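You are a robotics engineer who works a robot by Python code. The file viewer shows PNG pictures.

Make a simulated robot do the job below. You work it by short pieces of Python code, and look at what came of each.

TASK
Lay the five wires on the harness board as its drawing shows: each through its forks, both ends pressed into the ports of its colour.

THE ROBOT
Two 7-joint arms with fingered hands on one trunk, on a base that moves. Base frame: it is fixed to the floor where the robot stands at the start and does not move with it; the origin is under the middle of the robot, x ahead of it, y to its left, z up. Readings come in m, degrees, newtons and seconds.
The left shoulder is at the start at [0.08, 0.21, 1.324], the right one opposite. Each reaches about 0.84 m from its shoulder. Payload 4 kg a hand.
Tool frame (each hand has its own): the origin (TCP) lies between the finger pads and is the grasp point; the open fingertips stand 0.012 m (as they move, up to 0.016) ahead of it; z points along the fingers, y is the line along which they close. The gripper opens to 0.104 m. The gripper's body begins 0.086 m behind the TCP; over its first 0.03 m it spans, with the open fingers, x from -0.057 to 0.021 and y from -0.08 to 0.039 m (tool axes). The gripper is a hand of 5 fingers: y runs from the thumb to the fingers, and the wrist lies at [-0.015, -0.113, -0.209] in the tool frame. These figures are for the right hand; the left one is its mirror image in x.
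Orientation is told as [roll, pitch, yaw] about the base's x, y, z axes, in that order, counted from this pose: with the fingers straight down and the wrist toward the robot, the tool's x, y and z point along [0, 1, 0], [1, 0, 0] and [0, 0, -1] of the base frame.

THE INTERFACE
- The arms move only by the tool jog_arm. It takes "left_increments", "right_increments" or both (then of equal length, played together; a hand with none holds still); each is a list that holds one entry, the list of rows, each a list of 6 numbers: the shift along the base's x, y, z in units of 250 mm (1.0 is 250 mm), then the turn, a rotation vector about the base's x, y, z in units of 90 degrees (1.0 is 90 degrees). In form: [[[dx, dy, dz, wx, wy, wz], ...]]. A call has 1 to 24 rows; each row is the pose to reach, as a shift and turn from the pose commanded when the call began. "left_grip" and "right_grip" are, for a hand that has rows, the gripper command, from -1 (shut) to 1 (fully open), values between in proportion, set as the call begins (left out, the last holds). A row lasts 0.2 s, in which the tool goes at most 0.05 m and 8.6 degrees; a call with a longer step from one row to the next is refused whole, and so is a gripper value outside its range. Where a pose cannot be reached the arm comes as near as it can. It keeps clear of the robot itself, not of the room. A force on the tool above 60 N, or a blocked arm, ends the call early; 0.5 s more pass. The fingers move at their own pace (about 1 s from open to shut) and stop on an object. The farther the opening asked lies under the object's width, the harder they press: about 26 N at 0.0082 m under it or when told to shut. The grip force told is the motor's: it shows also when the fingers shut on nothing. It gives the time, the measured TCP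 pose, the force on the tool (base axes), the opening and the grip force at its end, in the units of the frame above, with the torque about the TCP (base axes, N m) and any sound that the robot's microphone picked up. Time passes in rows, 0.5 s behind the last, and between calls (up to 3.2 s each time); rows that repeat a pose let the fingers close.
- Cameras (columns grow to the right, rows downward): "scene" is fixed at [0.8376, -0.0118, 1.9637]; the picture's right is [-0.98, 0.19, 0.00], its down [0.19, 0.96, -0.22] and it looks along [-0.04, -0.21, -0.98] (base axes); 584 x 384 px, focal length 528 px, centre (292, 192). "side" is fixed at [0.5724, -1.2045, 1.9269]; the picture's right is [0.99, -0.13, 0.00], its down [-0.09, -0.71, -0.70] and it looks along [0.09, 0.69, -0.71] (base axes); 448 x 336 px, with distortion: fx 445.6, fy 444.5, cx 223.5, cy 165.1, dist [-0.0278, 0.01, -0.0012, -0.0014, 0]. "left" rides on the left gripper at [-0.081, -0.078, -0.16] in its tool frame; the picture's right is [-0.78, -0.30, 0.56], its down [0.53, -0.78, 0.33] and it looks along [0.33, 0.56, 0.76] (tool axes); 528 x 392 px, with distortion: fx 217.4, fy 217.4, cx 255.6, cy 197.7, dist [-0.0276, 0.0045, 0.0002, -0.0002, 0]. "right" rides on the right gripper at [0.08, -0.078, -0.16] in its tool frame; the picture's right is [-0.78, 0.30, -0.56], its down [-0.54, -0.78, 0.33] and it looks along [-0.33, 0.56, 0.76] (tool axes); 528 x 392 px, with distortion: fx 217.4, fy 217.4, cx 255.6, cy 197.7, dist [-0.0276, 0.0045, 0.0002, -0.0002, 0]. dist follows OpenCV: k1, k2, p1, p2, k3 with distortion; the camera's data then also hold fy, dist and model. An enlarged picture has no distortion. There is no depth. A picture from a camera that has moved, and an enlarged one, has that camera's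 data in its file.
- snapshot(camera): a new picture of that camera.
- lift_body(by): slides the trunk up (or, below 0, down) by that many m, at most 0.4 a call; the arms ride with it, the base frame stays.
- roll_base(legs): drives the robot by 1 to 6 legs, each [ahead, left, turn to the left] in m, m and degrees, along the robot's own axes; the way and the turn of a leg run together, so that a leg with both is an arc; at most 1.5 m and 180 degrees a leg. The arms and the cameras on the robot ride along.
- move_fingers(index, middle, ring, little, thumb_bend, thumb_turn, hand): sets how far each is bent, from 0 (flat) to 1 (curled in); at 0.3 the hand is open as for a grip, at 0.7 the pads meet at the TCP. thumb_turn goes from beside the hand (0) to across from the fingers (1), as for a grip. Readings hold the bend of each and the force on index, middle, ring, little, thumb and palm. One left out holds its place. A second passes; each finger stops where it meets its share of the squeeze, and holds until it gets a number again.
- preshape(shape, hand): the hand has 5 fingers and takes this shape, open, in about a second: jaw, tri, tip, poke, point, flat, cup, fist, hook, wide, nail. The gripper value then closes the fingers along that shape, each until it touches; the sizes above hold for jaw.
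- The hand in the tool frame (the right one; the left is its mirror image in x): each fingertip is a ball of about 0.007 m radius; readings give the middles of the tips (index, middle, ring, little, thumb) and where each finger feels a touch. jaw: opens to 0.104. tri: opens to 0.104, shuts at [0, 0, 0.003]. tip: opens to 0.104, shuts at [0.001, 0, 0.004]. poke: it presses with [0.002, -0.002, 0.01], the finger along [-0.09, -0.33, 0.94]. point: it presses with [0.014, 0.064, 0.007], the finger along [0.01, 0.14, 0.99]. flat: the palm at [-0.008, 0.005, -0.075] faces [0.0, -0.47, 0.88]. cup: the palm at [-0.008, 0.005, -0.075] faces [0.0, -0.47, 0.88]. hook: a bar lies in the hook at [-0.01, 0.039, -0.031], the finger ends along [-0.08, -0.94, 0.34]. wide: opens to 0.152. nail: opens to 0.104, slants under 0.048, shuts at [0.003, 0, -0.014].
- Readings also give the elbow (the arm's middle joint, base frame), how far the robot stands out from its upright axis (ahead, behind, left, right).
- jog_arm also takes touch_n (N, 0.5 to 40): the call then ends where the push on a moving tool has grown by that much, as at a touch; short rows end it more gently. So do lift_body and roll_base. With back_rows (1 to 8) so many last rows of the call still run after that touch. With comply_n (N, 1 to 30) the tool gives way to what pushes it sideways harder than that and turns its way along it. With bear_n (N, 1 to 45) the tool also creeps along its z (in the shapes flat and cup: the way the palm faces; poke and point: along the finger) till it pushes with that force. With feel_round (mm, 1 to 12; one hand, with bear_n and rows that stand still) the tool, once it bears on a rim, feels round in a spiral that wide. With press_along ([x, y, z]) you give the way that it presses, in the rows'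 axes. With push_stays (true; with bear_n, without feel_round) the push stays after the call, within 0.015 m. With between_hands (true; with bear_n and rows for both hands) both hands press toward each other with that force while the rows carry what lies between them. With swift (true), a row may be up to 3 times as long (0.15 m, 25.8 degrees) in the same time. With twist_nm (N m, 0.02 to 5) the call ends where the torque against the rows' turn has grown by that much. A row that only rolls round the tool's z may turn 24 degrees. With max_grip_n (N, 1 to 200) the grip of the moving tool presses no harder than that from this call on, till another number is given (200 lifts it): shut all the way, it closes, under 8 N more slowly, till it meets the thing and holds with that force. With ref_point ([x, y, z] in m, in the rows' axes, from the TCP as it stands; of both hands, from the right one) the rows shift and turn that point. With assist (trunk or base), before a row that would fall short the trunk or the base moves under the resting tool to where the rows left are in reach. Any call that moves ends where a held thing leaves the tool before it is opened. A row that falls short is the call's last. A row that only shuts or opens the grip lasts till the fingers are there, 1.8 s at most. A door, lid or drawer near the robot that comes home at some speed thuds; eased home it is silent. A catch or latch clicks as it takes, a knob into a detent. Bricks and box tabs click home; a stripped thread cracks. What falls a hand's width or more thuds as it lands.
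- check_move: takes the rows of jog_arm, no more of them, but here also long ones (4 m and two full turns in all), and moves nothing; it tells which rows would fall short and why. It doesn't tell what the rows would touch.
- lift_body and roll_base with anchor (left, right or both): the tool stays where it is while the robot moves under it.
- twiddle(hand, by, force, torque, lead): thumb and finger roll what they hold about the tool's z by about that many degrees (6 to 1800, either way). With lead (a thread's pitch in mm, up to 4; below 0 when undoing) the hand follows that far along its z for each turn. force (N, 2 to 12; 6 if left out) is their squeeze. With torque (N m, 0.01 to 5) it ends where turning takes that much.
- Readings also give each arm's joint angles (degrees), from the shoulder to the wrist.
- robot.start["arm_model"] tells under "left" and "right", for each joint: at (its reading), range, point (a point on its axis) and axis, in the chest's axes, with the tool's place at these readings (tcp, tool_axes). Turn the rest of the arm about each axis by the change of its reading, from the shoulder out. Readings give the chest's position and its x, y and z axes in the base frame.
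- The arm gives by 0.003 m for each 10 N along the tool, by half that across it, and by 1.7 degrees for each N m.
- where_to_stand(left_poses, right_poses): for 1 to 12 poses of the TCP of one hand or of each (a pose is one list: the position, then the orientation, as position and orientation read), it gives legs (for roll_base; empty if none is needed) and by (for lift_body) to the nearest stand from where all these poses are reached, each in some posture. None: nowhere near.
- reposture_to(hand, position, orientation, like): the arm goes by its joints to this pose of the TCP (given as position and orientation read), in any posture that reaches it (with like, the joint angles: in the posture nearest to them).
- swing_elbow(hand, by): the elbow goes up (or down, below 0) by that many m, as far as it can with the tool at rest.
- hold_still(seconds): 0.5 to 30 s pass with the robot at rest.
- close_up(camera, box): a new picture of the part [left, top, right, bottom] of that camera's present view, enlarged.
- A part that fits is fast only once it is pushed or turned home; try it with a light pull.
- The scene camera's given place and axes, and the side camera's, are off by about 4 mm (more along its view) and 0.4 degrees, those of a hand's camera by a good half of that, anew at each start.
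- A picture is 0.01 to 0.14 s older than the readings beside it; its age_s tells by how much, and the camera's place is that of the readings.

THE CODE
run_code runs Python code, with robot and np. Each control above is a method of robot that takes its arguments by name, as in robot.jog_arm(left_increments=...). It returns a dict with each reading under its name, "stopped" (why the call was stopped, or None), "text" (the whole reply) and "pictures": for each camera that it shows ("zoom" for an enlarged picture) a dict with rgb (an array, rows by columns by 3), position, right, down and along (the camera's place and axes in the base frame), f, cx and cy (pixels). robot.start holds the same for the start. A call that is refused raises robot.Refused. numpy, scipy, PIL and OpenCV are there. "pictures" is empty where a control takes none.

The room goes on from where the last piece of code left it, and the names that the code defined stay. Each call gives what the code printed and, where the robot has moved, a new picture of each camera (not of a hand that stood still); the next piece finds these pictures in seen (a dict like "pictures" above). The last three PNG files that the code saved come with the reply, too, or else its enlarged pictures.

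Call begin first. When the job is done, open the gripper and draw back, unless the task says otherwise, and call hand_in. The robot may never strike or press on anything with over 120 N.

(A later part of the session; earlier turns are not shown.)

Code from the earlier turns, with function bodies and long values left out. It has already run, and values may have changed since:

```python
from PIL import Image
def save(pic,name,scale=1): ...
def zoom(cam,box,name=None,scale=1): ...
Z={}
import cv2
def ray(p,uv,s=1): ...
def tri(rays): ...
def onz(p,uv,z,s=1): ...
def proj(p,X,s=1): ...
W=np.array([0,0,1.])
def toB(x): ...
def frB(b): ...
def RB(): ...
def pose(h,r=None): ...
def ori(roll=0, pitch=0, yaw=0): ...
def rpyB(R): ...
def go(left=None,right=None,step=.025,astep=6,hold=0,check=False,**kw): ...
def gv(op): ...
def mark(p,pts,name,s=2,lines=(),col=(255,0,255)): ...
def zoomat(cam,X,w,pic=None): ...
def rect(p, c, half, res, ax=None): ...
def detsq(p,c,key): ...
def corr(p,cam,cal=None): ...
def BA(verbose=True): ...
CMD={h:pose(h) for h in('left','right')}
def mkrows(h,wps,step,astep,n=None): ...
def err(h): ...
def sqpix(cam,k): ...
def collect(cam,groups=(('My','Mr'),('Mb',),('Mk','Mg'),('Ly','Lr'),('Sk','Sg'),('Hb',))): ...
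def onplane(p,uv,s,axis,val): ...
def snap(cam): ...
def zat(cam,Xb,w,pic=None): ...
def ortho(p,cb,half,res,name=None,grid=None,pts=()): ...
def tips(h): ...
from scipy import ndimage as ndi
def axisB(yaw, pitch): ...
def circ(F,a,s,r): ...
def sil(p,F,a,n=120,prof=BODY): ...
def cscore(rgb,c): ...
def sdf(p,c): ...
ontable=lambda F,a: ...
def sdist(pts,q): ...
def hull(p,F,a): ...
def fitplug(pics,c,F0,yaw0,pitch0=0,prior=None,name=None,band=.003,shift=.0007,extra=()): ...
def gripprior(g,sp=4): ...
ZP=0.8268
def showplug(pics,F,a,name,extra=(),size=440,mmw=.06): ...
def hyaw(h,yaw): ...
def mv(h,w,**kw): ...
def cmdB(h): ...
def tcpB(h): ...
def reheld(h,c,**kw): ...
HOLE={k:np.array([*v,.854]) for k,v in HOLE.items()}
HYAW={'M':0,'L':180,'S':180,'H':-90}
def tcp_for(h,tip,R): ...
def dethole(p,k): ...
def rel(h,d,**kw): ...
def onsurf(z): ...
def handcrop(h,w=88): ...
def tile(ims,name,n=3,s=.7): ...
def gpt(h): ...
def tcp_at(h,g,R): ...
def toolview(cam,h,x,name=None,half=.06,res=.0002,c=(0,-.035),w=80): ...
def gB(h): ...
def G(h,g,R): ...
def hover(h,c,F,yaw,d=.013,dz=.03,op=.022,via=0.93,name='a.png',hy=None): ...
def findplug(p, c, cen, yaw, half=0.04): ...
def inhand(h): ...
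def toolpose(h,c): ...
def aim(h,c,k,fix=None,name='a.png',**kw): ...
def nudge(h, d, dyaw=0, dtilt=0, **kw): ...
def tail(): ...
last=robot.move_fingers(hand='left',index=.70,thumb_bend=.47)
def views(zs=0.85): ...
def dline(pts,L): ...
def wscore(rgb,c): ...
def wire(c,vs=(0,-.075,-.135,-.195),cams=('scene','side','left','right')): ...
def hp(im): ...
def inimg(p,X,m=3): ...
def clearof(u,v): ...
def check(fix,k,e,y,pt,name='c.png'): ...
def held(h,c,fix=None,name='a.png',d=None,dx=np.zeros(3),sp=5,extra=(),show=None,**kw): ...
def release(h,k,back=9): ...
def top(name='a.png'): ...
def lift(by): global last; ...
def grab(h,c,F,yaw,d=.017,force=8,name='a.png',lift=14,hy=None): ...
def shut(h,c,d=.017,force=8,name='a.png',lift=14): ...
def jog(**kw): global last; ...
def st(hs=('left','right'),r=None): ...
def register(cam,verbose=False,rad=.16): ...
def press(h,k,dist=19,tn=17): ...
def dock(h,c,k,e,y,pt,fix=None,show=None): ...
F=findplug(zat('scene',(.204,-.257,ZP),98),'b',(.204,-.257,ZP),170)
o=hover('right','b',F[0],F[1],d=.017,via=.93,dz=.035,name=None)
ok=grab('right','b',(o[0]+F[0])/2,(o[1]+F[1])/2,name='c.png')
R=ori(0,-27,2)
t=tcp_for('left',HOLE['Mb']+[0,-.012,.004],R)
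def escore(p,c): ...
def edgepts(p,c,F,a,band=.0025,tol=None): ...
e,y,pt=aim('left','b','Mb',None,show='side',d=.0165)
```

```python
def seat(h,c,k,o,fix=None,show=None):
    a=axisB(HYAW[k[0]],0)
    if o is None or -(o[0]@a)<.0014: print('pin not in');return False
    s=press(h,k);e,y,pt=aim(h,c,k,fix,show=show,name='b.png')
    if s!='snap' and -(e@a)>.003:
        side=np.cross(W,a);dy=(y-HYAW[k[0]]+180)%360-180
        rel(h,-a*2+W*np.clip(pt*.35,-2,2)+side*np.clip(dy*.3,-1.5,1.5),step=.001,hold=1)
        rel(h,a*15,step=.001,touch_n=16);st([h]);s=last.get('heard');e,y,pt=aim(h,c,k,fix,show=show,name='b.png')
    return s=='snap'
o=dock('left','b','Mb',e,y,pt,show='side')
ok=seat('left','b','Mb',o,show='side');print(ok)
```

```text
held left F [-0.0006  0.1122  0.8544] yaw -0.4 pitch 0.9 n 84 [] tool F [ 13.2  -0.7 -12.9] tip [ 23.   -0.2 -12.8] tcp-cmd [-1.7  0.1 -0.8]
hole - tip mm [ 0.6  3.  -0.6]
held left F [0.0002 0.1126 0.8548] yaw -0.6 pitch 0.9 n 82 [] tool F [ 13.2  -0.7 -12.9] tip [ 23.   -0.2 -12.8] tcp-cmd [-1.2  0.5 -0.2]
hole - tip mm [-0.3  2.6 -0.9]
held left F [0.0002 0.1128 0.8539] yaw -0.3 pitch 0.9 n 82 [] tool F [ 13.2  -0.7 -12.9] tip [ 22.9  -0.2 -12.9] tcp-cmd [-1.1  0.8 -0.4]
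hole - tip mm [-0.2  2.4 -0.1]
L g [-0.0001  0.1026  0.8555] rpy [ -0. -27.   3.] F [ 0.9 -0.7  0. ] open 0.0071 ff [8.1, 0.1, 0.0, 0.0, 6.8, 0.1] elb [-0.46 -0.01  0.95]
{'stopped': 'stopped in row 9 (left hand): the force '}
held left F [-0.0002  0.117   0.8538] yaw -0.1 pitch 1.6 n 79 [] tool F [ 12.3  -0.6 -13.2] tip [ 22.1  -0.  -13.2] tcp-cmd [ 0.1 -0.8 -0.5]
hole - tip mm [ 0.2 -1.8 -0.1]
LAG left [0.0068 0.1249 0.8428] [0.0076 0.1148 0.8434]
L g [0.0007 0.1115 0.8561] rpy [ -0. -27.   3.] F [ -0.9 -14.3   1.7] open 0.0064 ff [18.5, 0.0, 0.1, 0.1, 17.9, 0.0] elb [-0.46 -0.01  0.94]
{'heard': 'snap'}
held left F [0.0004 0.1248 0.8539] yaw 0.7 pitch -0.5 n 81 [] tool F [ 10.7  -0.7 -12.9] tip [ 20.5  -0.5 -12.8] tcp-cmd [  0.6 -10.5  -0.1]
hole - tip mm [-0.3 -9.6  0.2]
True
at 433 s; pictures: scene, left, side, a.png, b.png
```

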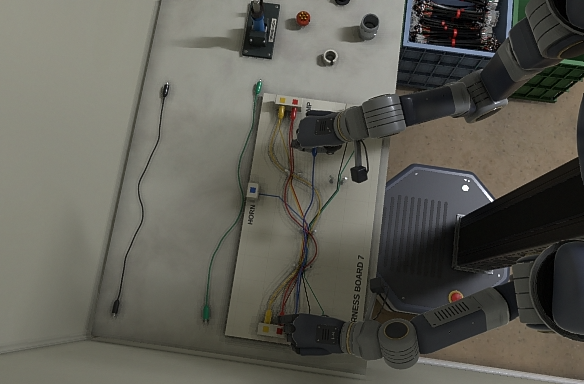

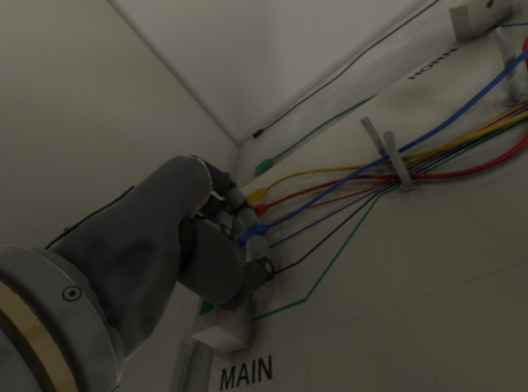

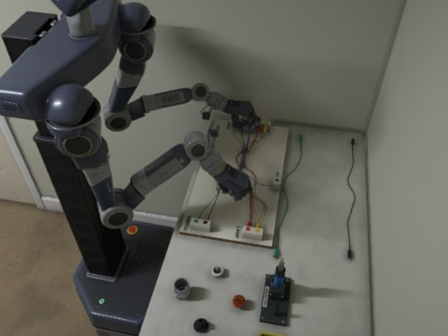

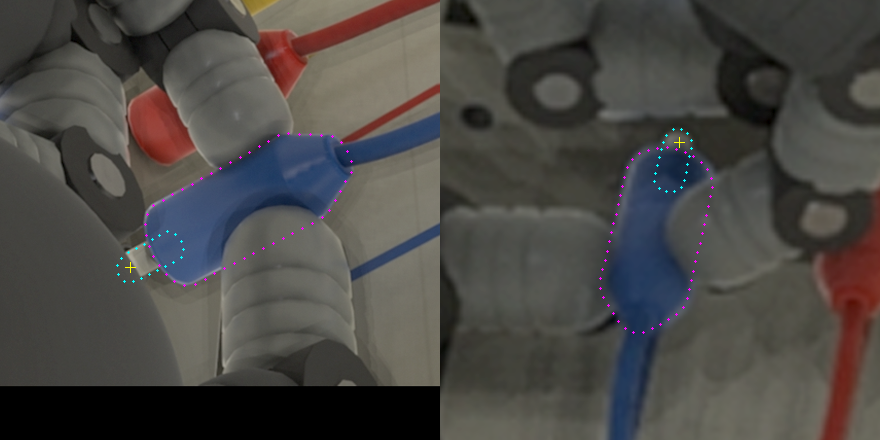

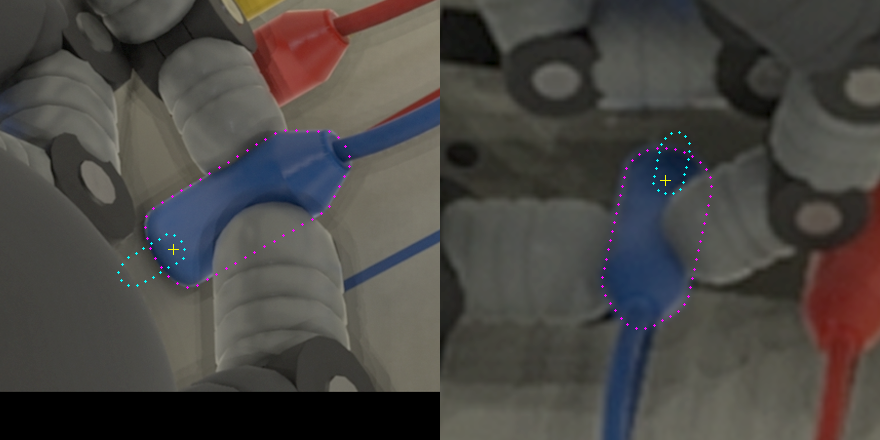

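```python
mv('right',G('right',(0.008,-0.228,0.897),ori()),step=.005)
release('left','Mb',back=12)
mv('left',[G('left',(-0.01,0.10,.93),ori(0,-20,0)),G('left',(-0.03,0.09,.98),ori(0,0,-10))],step=.015)
path=[G('right',(0.025,-0.205,0.905),ori(0,0,25)),G('right',(0.055,-0.175,0.905),ori(0,-5,60)),G('right',(0.08,-0.147,0.90),ori(0,-14,90))]
print(mv('right',path,step=.015,astep=7,check=True)['text'][:400])
R=ori(0,-14,90);print(mv('right',(tcp_for('right',HOLE['Hb']+[.012,0,0],R),R),check=True)['text'][:300])
wire('b',vs=(0,-.075));views()
```

```text
axial -0.5
axial 2.4
axial 4.5
L g [-0.0011  0.1081  0.8569] rpy [ -0. -27.   3.] F [0.6 0.8 1.5] open 0.018 ff [0.1, 0.1, 0.0, 0.1, 1.6, 0.1] elb [-0.46 -0.01  0.95]
L g [-0.0083  0.1057  0.9041] rpy [ -0. -27.   3.] F [0.2 0.1 0.1] open 0.0182 ff [0.0, 0.0, 0.0, 0.1, 0.0, 0.2] elb [-0.46 -0.02  0.95]
every row is in reach
right fingertips at the last pose, as now bent (base frame): [[0.831, -0.242, 0.899], [0.837, -0.267, 0.94], [0.851, -0.275, 0.947], [0.861, -0.282, 0.95], [0.825, -0.263, 0.895]]
every row is in reach
right fingertips at the last pose, as now bent (base frame): [[0.854, -0.248, 0.856], [0.859, -0.274, 0.897], [0.873, -0.281, 0.903], [0.884, -0.288, 0.906], [0.848, -0.269, 0.851]]
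v 0: u -7 h 5 {'scene': 1.0, 'side': 1.0, 'left': 0.0}
v -75: u 6 h 8 {'scene': 1.0, 'side': 1.0, 'left': 1.0, 'right': 1.0}
at 444 s; pictures: scene, right, left, side, a.png, b.png
```

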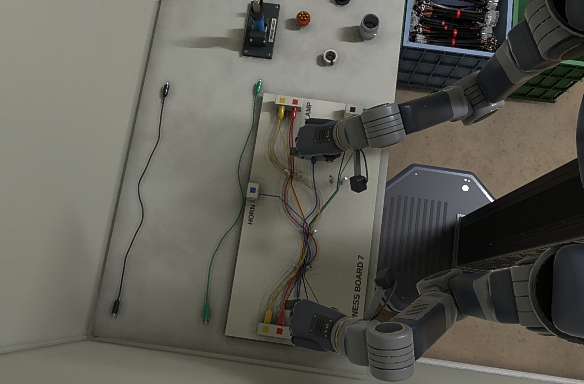

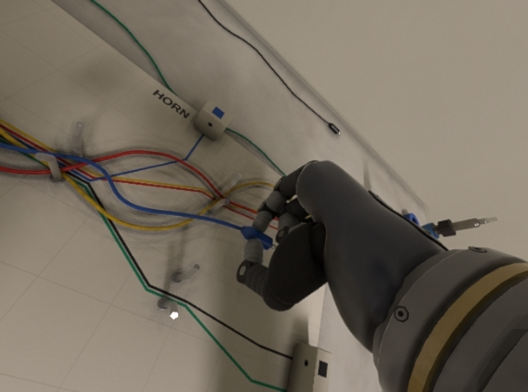

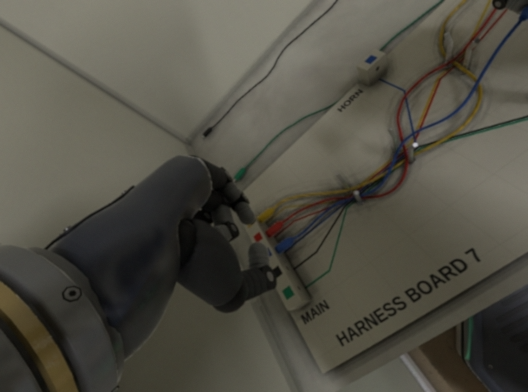

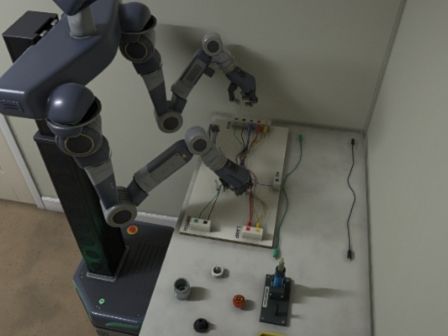

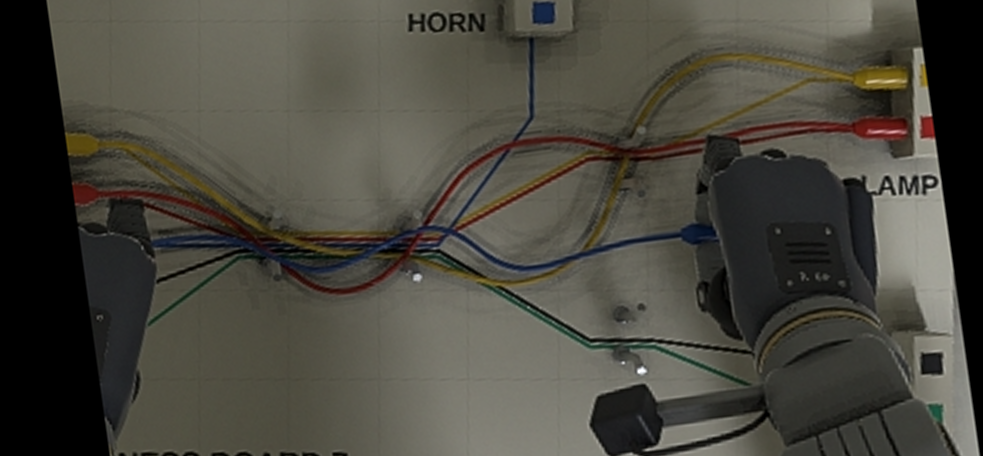

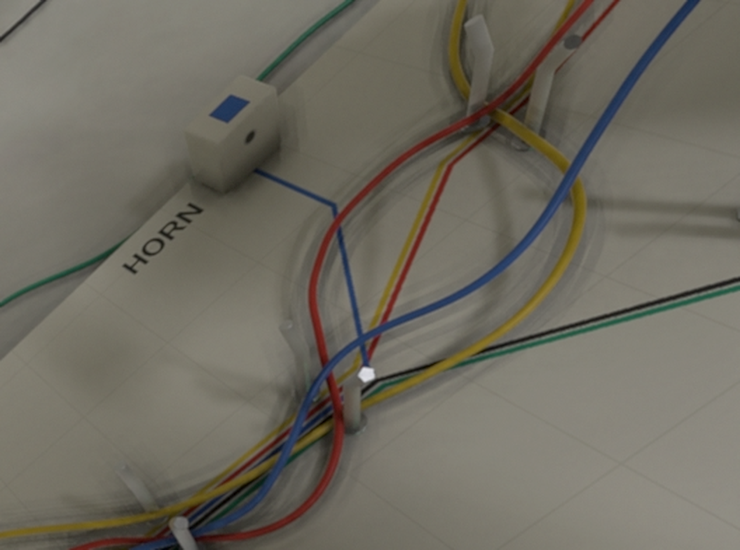

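```python
mv('right',path,step=.012,astep=6,hold=1);st(['right']);print(last['right_joint angles'])
wire('b',vs=(0,-.075));views()
held('right','b',show='scene',name='c.png')
```

```text
R g [ 0.0791 -0.1454  0.8972] rpy [  0. -14.  90.] F [ 0.4 -0.4  0.3] open 0.0063 ff [6.8, 0.1, 0.0, 0.0, 6.7, 0.0] elb [-0.19 -0.38  0.98]
[-9.2, 38.6, -7.4, 63.7, 53.4, -85.7, -70.7]
v 0: u -6 h 7 {'scene': 1.0, 'side': 1.0, 'left': 0.0, 'right': 1.0}
v -75: u -7 h 7 {'scene': 1.0, 'side': 1.0, 'left': 0.5, 'right': 1.0}
held right F [ 0.094  -0.1455  0.8953] yaw -88.5 pitch -0.2 n 84 [] tool F [-11.5  -0.6 -10.9] tip [-21.3  -0.3 -10.8] tcp-cmd [-0.5  0.8 -1.1]
at 449 s; pictures: scene, right, side, a.png, b.png, c.png
```

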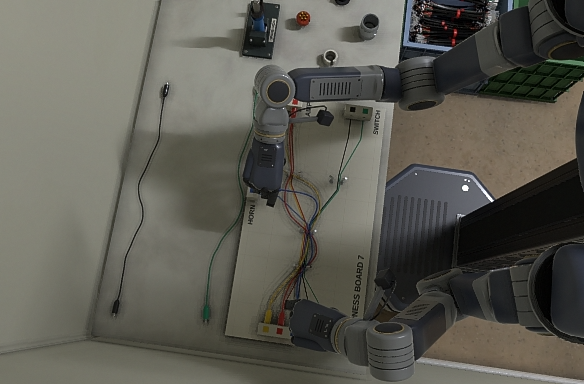

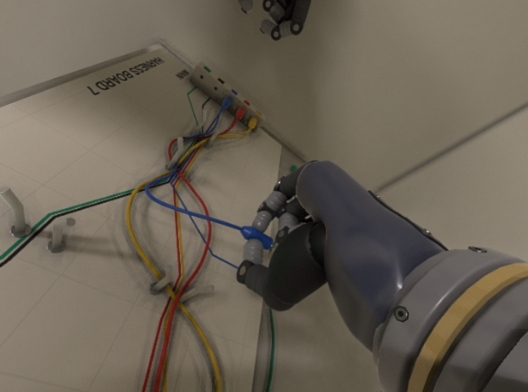

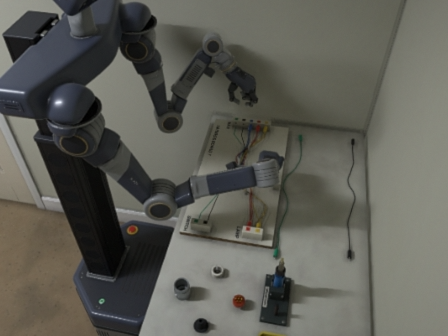

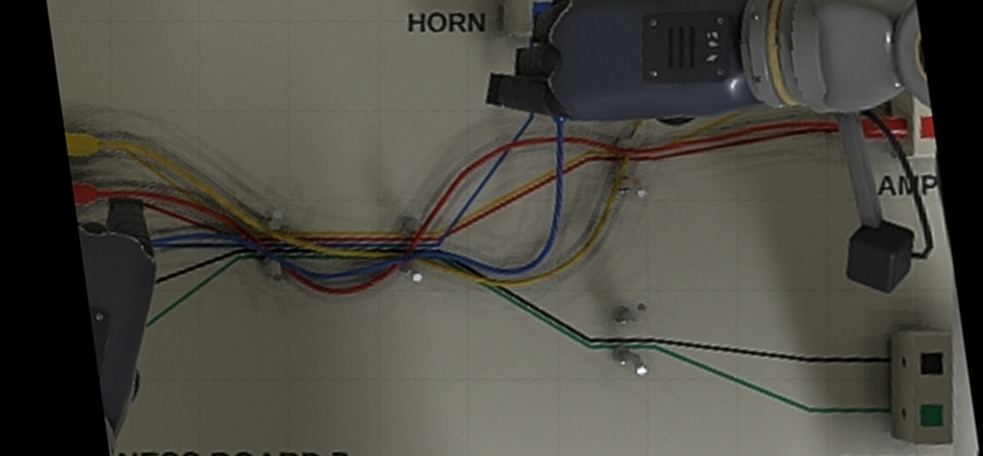

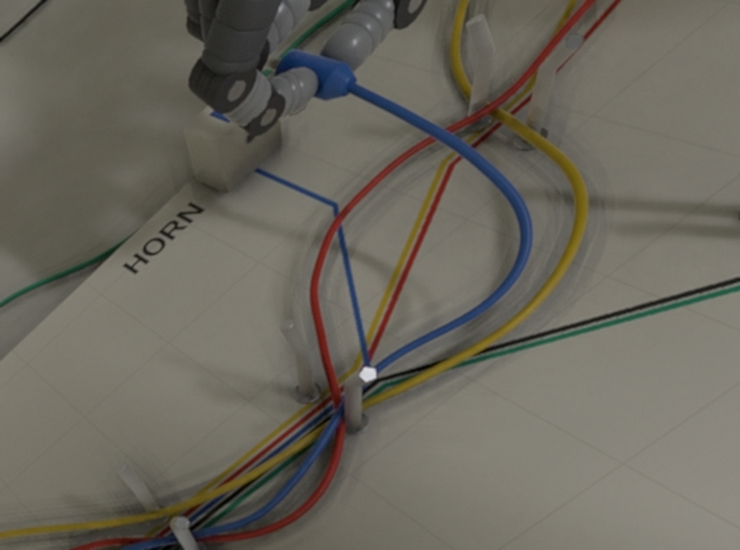

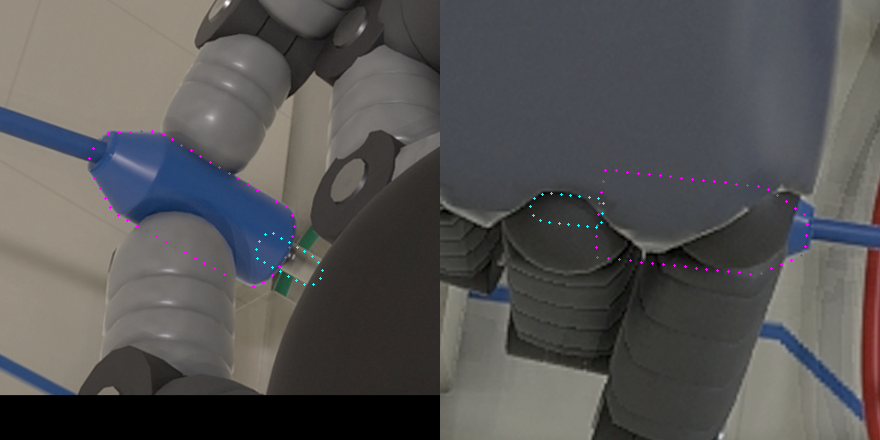

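```python
R=ori(0,-14,89);t=tcp_for('right',HOLE['Hb']+[-.007,0,.003],R)
mv('right',[(t+[0,0,.025],R),(t,R)],step=.004,touch_n=3,hold=1);st(['right'])
e,y,pt=aim('right','b','Hb',None,show='scene')
z=zat('left',HOLE['Hb']+[-.02,-.01,0],90);save(z,'b.png',1.4)
```

```text
R g [ 0.0845 -0.1436  0.8573] rpy [  0. -13.  89.] F [ 0.5 -0.6 -0.2] open 0.0063 ff [6.7, 0.0, 0.1, 0.0, 6.9, 0.0] elb [-0.19 -0.38  0.98]
held right F [ 0.0989 -0.1449  0.8554] yaw -88.7 pitch -0.4 n 86 [] tool F [-11.5  -0.6 -10.9] tip [-21.3  -0.2 -10.8] tcp-cmd [-0.4  0.1 -1.5]
hole - tip mm [ 7.3 -0.3 -1.4]
at 452 s; pictures: scene, right, side, a.png, b.png
```

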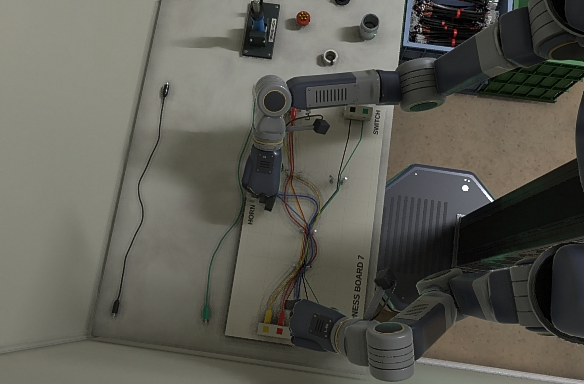

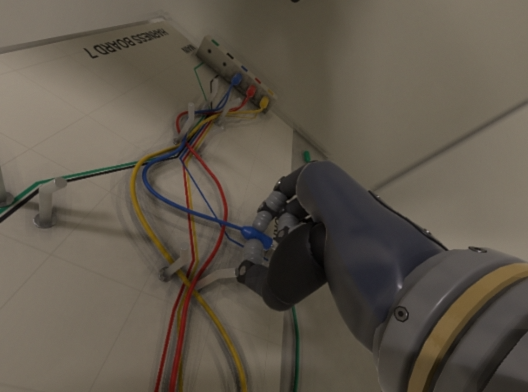

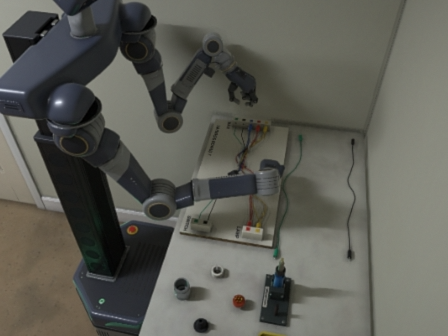

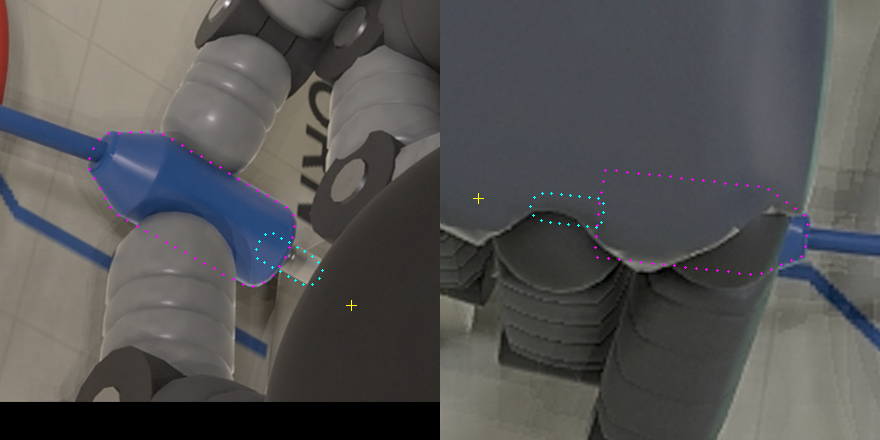

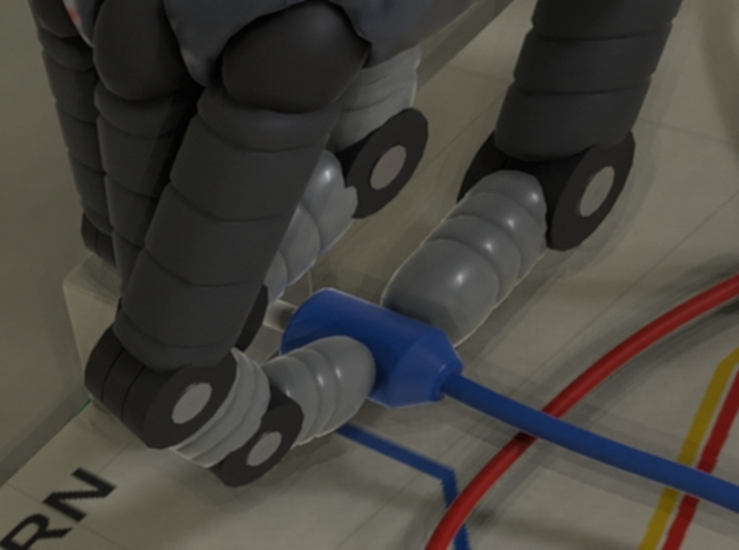

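```python
o=dock('right','b','Hb',e,y,pt,show='scene')
ok=seat('right','b','Hb',o,show='scene');print(ok)
```

```text
held right F [ 0.1027 -0.1449  0.8541] yaw -89.6 pitch -0.2 n 86 [] tool F [-11.5  -0.6 -10.9] tip [-21.3  -0.2 -10.7] tcp-cmd [-0.9  0.3 -1.6]
hole - tip mm [ 3.5 -0.2 -0.1]
R g [ 0.0958 -0.1454  0.8565] rpy [ -0. -13.  88.] F [-0.7  1.   0.2] open 0.0063 ff [7.1, 0.0, 0.0, 0.0, 6.6, 0.0] elb [-0.18 -0.38  0.98]
{'stopped': 'stopped in row 10 (right hand): the forc'}
held right F [ 0.1089 -0.1451  0.8544] yaw -89.1 pitch -0.4 n 83 [] tool F [-11.1  -0.5 -10.7] tip [-20.9  -0.  -10.5] tcp-cmd [-1.  -0.1  1.6]
hole - tip mm [-2.7 -0.  -0.3]
R g [ 0.1035 -0.1444  0.8551] rpy [ -0. -14.  88.] F [-8.1 -0.7  2.2] open 0.0063 ff [17.9, 0.0, 0.1, 0.0, 17.5, 0.0] elb [-0.17 -0.38  0.98]
{'stopped': 'stopped in row 19 (right hand): the forc', 'heard': 'snap'}
held right F [ 0.1167 -0.1446  0.8539] yaw -91.1 pitch 1.1 n 89 [] tool F [ -9.5  -0.3 -11.3] tip [-19.3  -0.1 -11.4] tcp-cmd [ 0.7 -0.7  1.8]
hole - tip mm [-10.5  -0.3  -0.1]
True
at 460 s; pictures: scene, right, side, a.png, b.png
```

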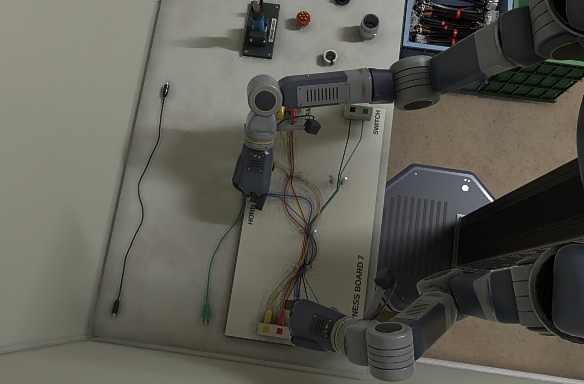

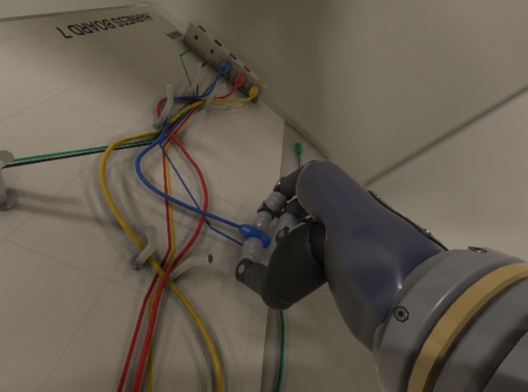

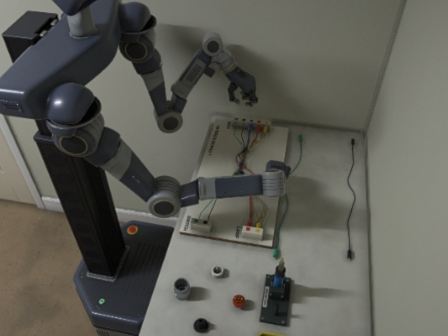

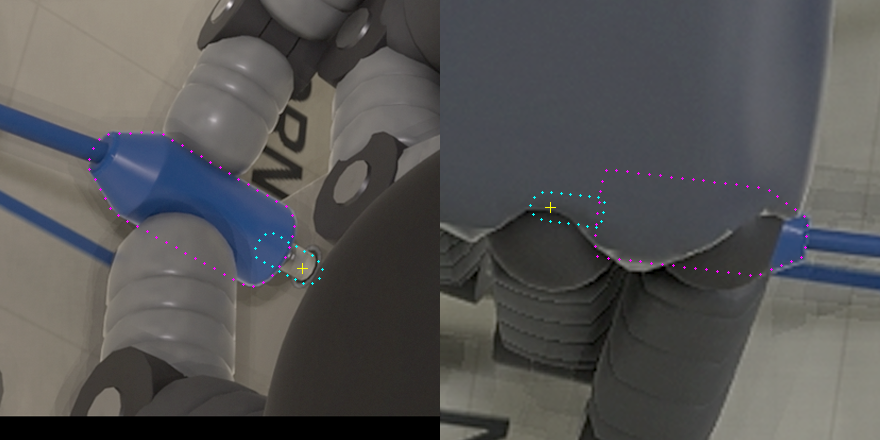

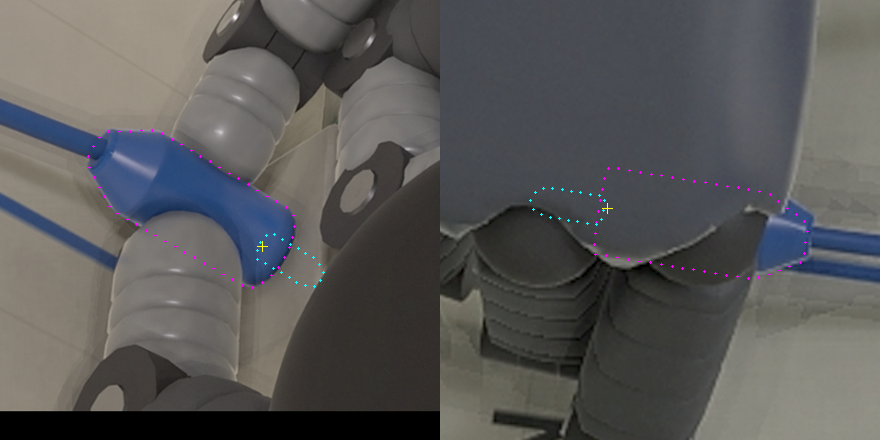

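```python
release('right','Hb',back=4)
mv('right',[G('right',(0.08,-0.17,0.97),ori(0,-5,70)),G('right',(0.0,-0.36,1.0),ori())],astep=7,hold=1);st()
top()
ims=[ortho(zat('scene',c,98),c,(.035,.022),.00015,None,.01) for c in[(.377,.135,ZP),(.364,-.357,ZP)]]
Image.fromarray(np.hstack([np.array(i) for i in ims])).save('b.png')
```

```text
axial 1.5
axial 5.4
R g [ 0.1013 -0.1436  0.8562] rpy [ -0. -14.  88.] F [-1.1 -1.7  5.1] open 0.0184 ff [0.0, 3.6, 0.1, 0.0, 0.0, 0.0] elb [-0.18 -0.38  0.98]
R g [ 0.0989 -0.1462  0.9038] rpy [ -0. -14.  88.] F [ 0.6 -0.4  0.6] open 0.0174 ff [0.0, 0.0, 0.0, 0.1, 0.0, 0.0] elb [-0.17 -0.38  0.99]
L g [-0.0298  0.09    0.9794] rpy [  0.   0. -10.] F [ 0.5 -0.6  0.7] open 0.0182 ff [0.1, 0.0, 0.0, 0.0, 0.0, 0.0] elb [-0.29  0.03  0.93]
R g [ 0.0011 -0.3599  1.0018] rpy [ 0. -0. -1.] F [-0.4  0.6 -0.3] open 0.0174 ff [0.1, 0.1, 0.0, 0.1, 0.0, 0.1] elb [-0.26 -0.4   0.94]
at 470 s; pictures: scene, right, side, a.png, b.png
```

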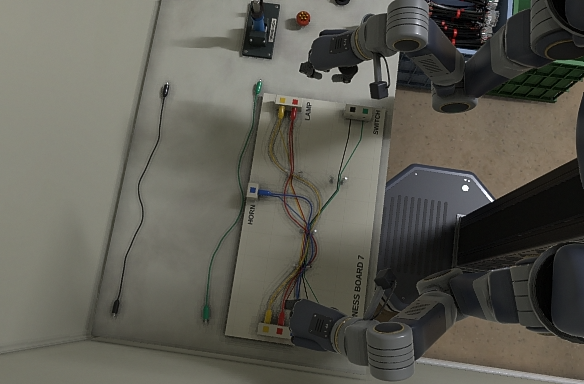

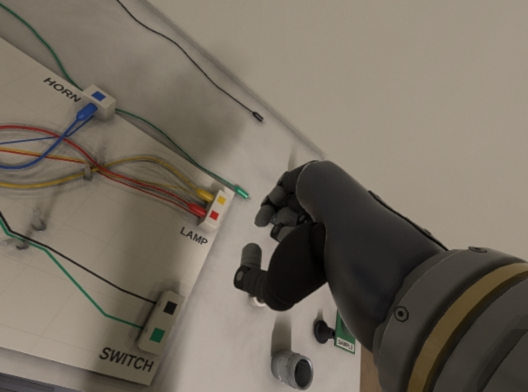

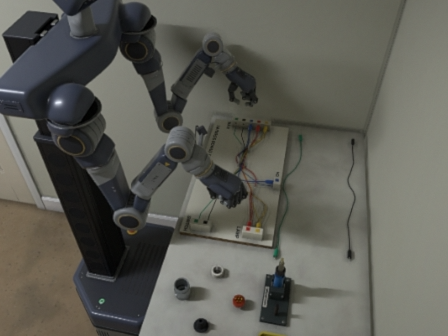

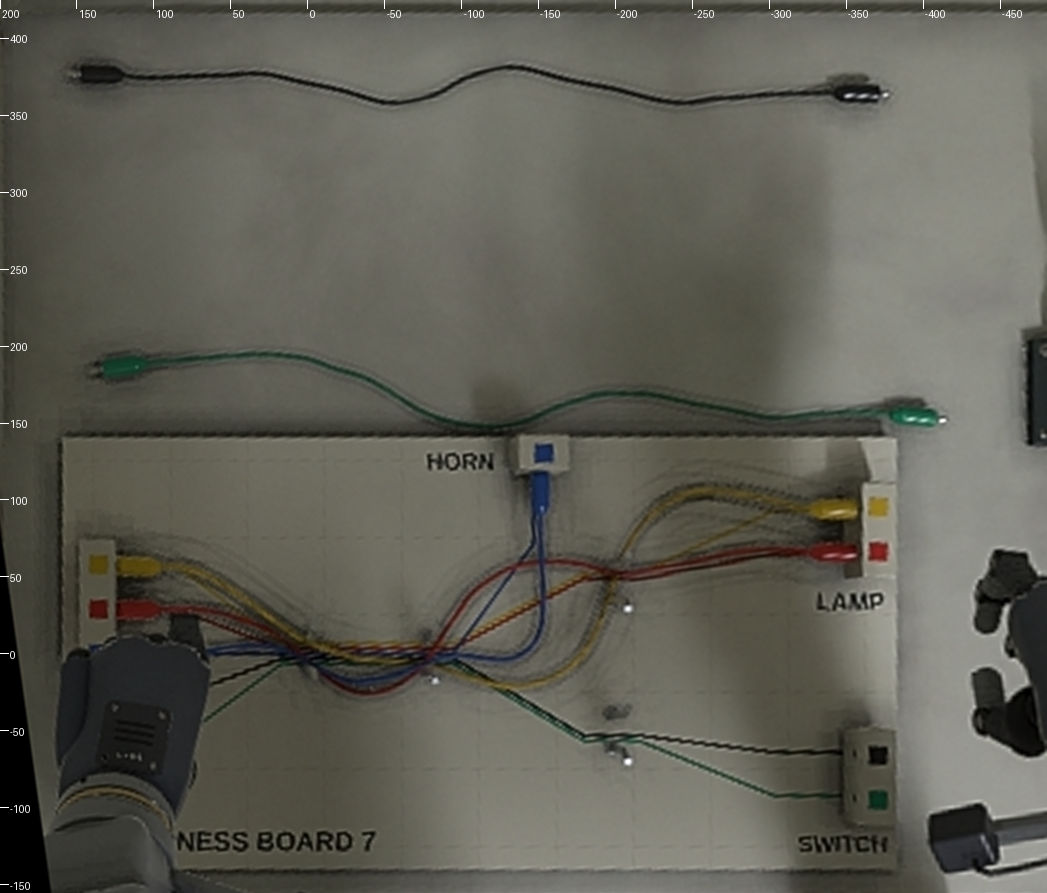

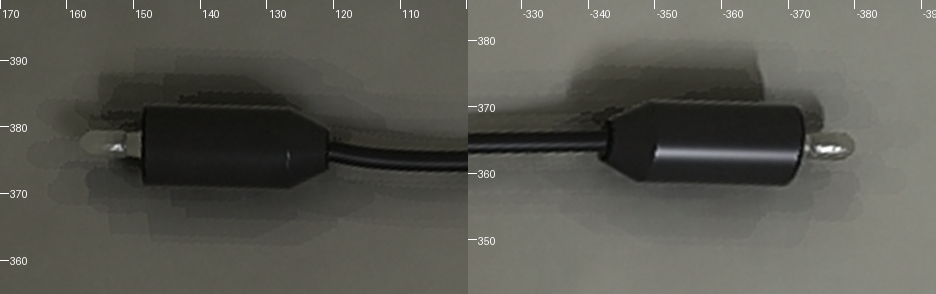

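```python
Z['w1']=zat('scene',(0.41,0.19,.83),130);Z['w2']=zat('side',(0.41,0.19,.85),100)
Image.fromarray(np.hstack([cv2.resize(Z['w1']['rgb'].astype(np.uint8),(584,384)),cv2.resize(Z['w2']['rgb'].astype(np.uint8),(512,384))])).save('b.png')
save(Z['w1'],'a.png',1.5);save(Z['w2'],'b.png',2)
```

```text
at 470 s; pictures: a.png, b.png
```

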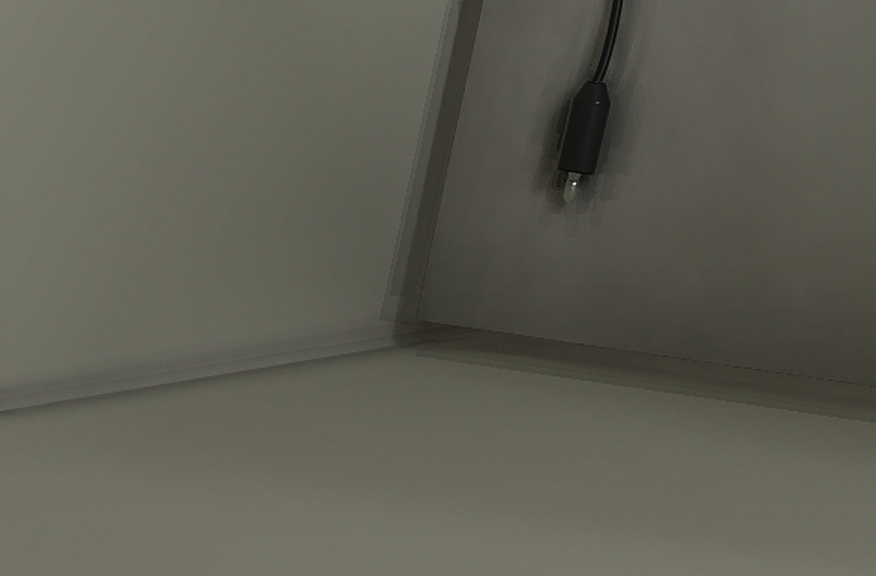

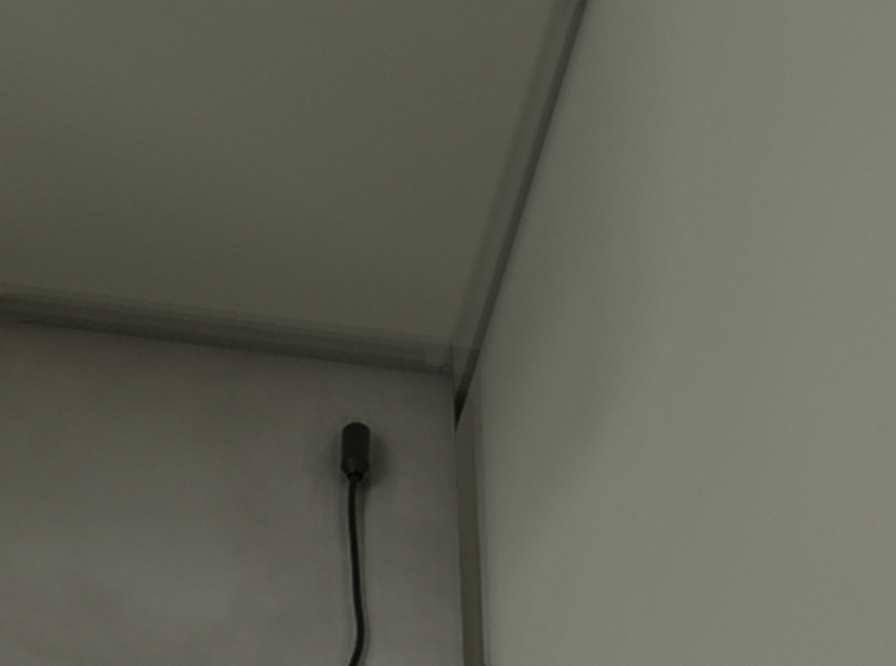

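```python
def vline(p,uvs,s):
    out=[]
    for uv in uvs:
        o,d=ray(p,uv,s);out.append((toB(o)[:2],(d@RB())[:2]))
    return out
A_=vline(Z['w1'],[(0,411),(360,351)],1.5);B_=vline(Z['w2'],[(589,0),(460,418)],2)
for (o1,d1) in A_:
    for (o2,d2) in B_:
        t=np.linalg.solve(np.stack([d1,-d2],1),o2-o1);print('corner',o1+d1*t[0])
print('table corner',toB(onz(Z['w1'],(417,320),.8208,1.5)))
for h,g in(('left',(.3769,.1315,.828)),('right',(.365,-.353,.828))):
    print(mv(h,G(h,g,ori()),check=True,step=.05)['text'][:500])
```

```text
corner [0.4309 0.211 ]
corner [0.4305 0.2109]
corner [0.4308 0.2103]
corner [0.4303 0.2102]
table corner [0.4185 0.1997 0.8208]
left hand would fall short: row 8, 9 (row 8: joint 4 at its end (1 is at the shoulder); short by 0.011 m and 0.0 degrees; no clear posture reaches the last pose from here; it does with the base 0.1 m ahead and 0.0 to the left and the trunk moved by -0.15; with assist the robot looks for a place from which the rows are in reach)
left fingertips at the last pose, as now bent (base frame): [[1.215, -0.088, 0.827], [1.2, -0.071, 0.86], [1.202, -0.055, 0.869], [1.204, -0.044, 0.875], [1.184, -0.077, 
right hand would fall short: row 9 (row 9: joint 4 at its end (1 is at the shoulder); short by 0.04 m and 0.0 degrees; no clear posture reaches the last pose from here; it does with the base 0.1 m ahead and 0.0 to the left; with assist the robot looks for a place from which the rows are in reach)
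right fingertips at the last pose, as now bent (base frame): [[1.051, -0.545, 0.828], [1.029, -0.55, 0.862], [1.02, -0.564, 0.87], [1.016, -0.574, 0.877], [1.021, -0.534, 0.83]]
at 470 s; pictures: scene, side
```

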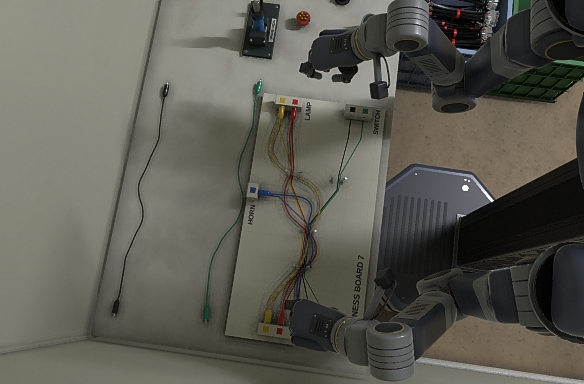

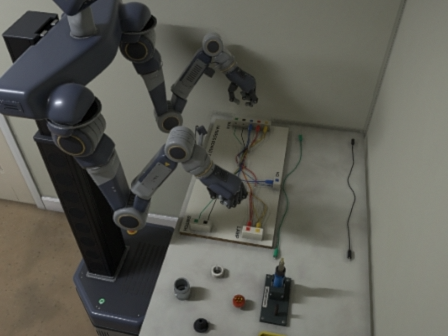

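```python
def roll(a):
    global last
    last=robot.roll_base(legs=[[a,0,0]])
    for h in CMD: CMD[h]=pose(h)
    x,y,hd=last['robot x, y, heading'];print(last['stopped'],toB([x,y,0]),hd)
go(left=G('left',(0.0,0.06,1.0),ori()),right=G('right',(0.0,-0.35,1.0),ori()))
roll(.115);st()
zk=zat('scene',(.364,-.357,ZP),98);F=fitplug([zk],'k',(.3645,-.370,ZP),179,0,onsurf(ZP),'b.png');print(F)
print(mv('right',[G('right',(.3648,-.353,.93),ori(0,0,-1)),G('right',(.3648,-.353,.827),None or ori(0,0,-1))],check=True,step=.05)['text'][:200])
mv('right',G('right',(.335,-.353,.93),ori(0,0,-1)),right_grip=gv(.020))
mv('right',G('right',(.3645,-.353,.865),ori(0,0,-1)),step=.005,touch_n=3,hold=1);st(['right'])
print(fitplug([zat('right',(.364,-.357,ZP),90)],'k',F[0],179,0,onsurf(ZP),'a.png'))
```

```text
None [-0.319  -0.1971  0.    ] -19.2
L g [0.1119 0.0582 0.9983] rpy [0. 0. 0.] F [1.3 0.1 0.2] open 0.0182 ff [0.0, 0.1, 0.1, 0.0, 0.0, 0.0] elb [-0.15  0.02  0.94]
R g [ 0.1143 -0.3529  1.0025] rpy [ 0. -0. -0.] F [-0.5 -0.6  0.4] open 0.0174 ff [0.1, 0.1, 0.0, 0.1, 0.0, 0.1] elb [-0.15 -0.41  0.94]
(array([ 0.3647, -0.3702,  0.8268]), np.float64(179.1), np.float64(0.0), 73, array([], dtype=float64))
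every row is in reach
right fingertips at the last pose, as now bent (base frame): [[1.05, -0.543, 0.825], [1.028, -0.548, 0.859], [1.019, -0.562, 0.867], [1.014, -0.572, 0.874], [1.02, -0.533, 0.827]
R g [ 0.3623 -0.3507  0.8651] rpy [ 0.  0. -1.] F [-1.2  0.8 -0.8] open 0.0201 ff [2.0, 0.1, 0.0, 0.1, 0.1, 0.1] elb [-0.04 -0.4   1.  ]
{'stopped': 'stopped in row 16 (right hand): the forc'}
(array([ 0.3658, -0.3712,  0.8268]), np.float64(179.8), np.float64(0.0), 52, array([], dtype=float64))
at 480 s; pictures: scene, right, left, side, b.png, a.png
```

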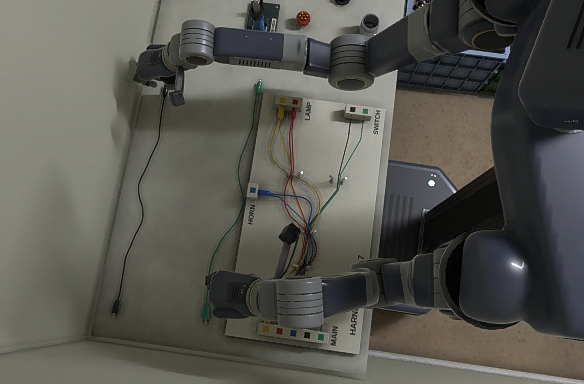

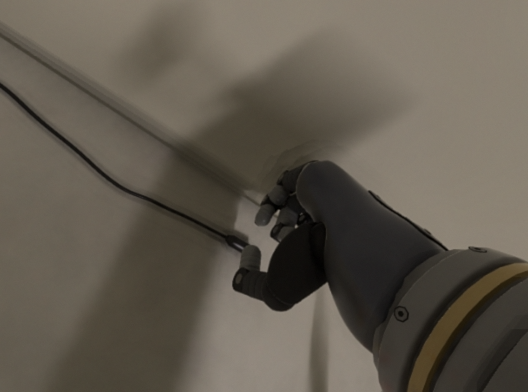

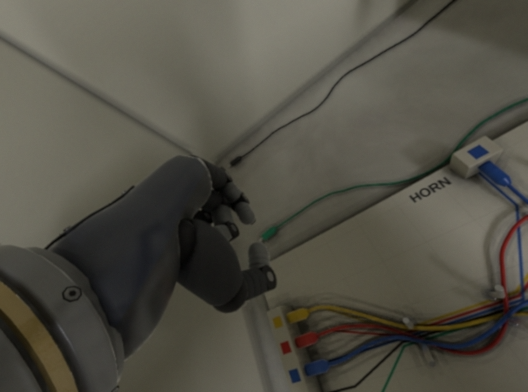

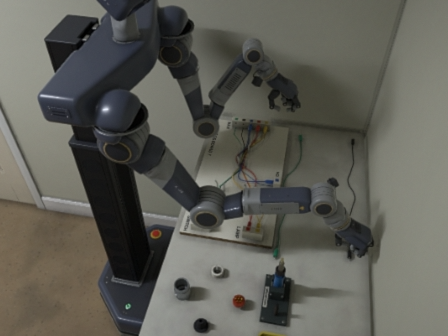

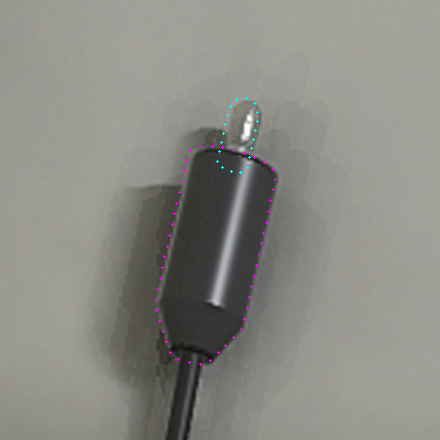

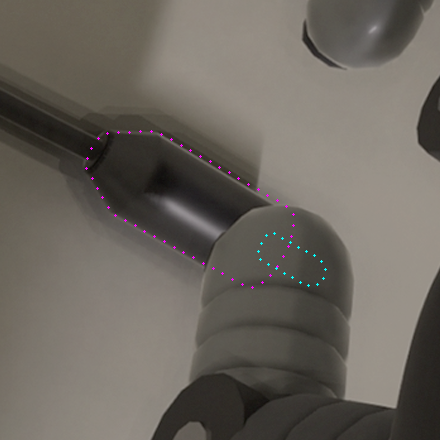

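```python
mv('right',G('right',(.31,-.353,.91),ori(0,0,-1)),step=.012)
last=robot.preshape(shape='tip',hand='right')
mv('right',(None,None),right_grip=gv(.019),hold=5)
mv('right',((.35,-.357,.865),ori(0,0,-1)),step=.012)
mv('right',((.3648,-.357,.85),ori(0,0,-1)),step=.003,touch_n=3,hold=1);st(['right'])
if not last['stopped']:
    rel('right',(0,0,-22),step=.0015,touch_n=2.5);st(['right']);print(tcpB('right'),last.get('right_touch'))
save(handcrop('right'),'a.png',1)
```

```text
R g [ 0.3649 -0.3552  0.8663] rpy [ 0.  0. -1.] F [-0.3 -0.1  0.1] open 0.0184 ff [0.1, 0.0, 0.1, 0.0, 0.1, 0.1] elb [-0.04 -0.4   1.  ]
R g [ 0.3661 -0.3545  0.8478] rpy [ 0.  0. -1.] F [ 0.2  0.1 -0.4] open 0.022 ff [0.1, 0.0, 0.0, 0.0, 0.0, 0.0] elb [-0.04 -0.4   1.  ]
{'stopped': 'stopped in row 15 (right hand): the forc'}
[ 0.3665 -0.3574  0.8333] None
at 492 s; pictures: scene, right, side, a.png
```

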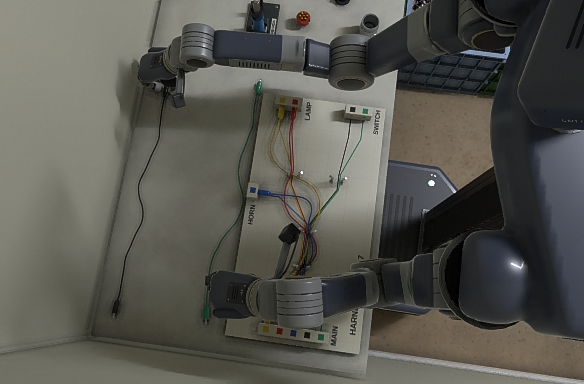

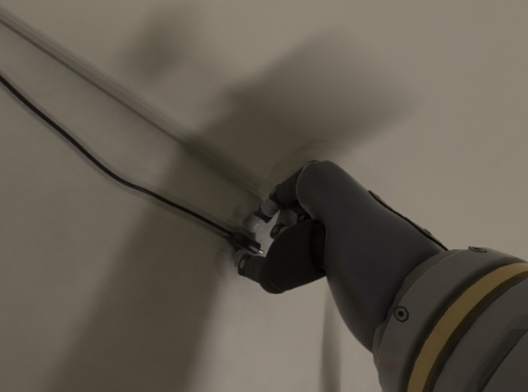

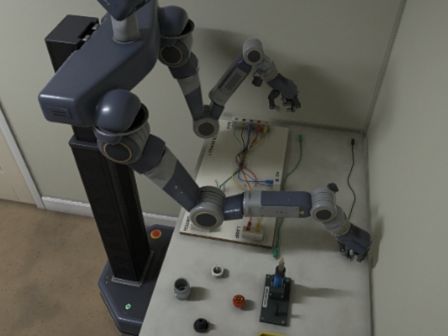

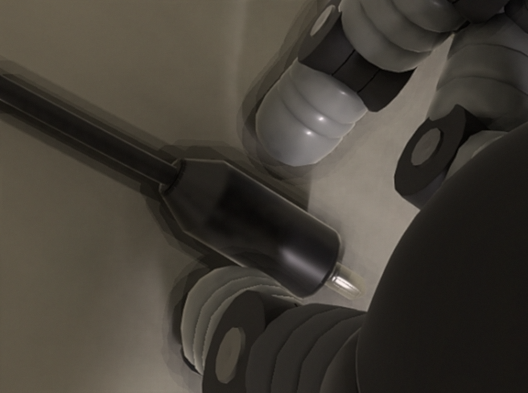

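```python
mv('right',(None,None),bear_n=2,hold=5,right_grip=-1,max_grip_n=6);st(['right'])
CMD['right']=(frB([*cmdB('right')[:2],tcpB('right')[2]]),CMD['right'][1])
mv('right',[((.34,-.36,.85),None),((.21,-.40,.94),ori(0,0,-12)),((.25,-.385,.845),ori(0,0,-8))],step=.018);st(['right'])
rel('right',(0,0,-14),step=.002,touch_n=2.5);st(['right'])
mv('right',(None,None),right_grip=gv(.02),hold=2)
rel('right',(0,0,60),step=.015)
go(left=G('left',(0.08,0.06,1.0),ori()),right=((.15,-.36,1.0),ori()))
top()
```

```text
R g [ 0.366  -0.3548  0.8483] rpy [ 0.  0. -1.] F [-0.2 -0.6  1.3] open 0.0051 ff [6.0, 0.0, 0.1, 0.0, 6.5, 0.0] elb [-0.04 -0.4   1.  ]
R g [ 0.2478 -0.3825  0.8558] rpy [-0. -0. -8.] F [0.5 0.9 0. ] open 0.0058 ff [5.5, 0.1, 0.1, 0.0, 5.0, 0.0] elb [-0.15 -0.4   0.94]
R g [ 0.2502 -0.3823  0.8481] rpy [-0. -0. -8.] F [-0.2  0.5 -0.1] open 0.0067 ff [4.3, 0.0, 0.0, 0.0, 4.6, 0.1] elb [-0.15 -0.41  0.94]
{'stopped': 'stopped in row 7 (right hand): the force'}
at 505 s; pictures: scene, right, left, side, a.png
```

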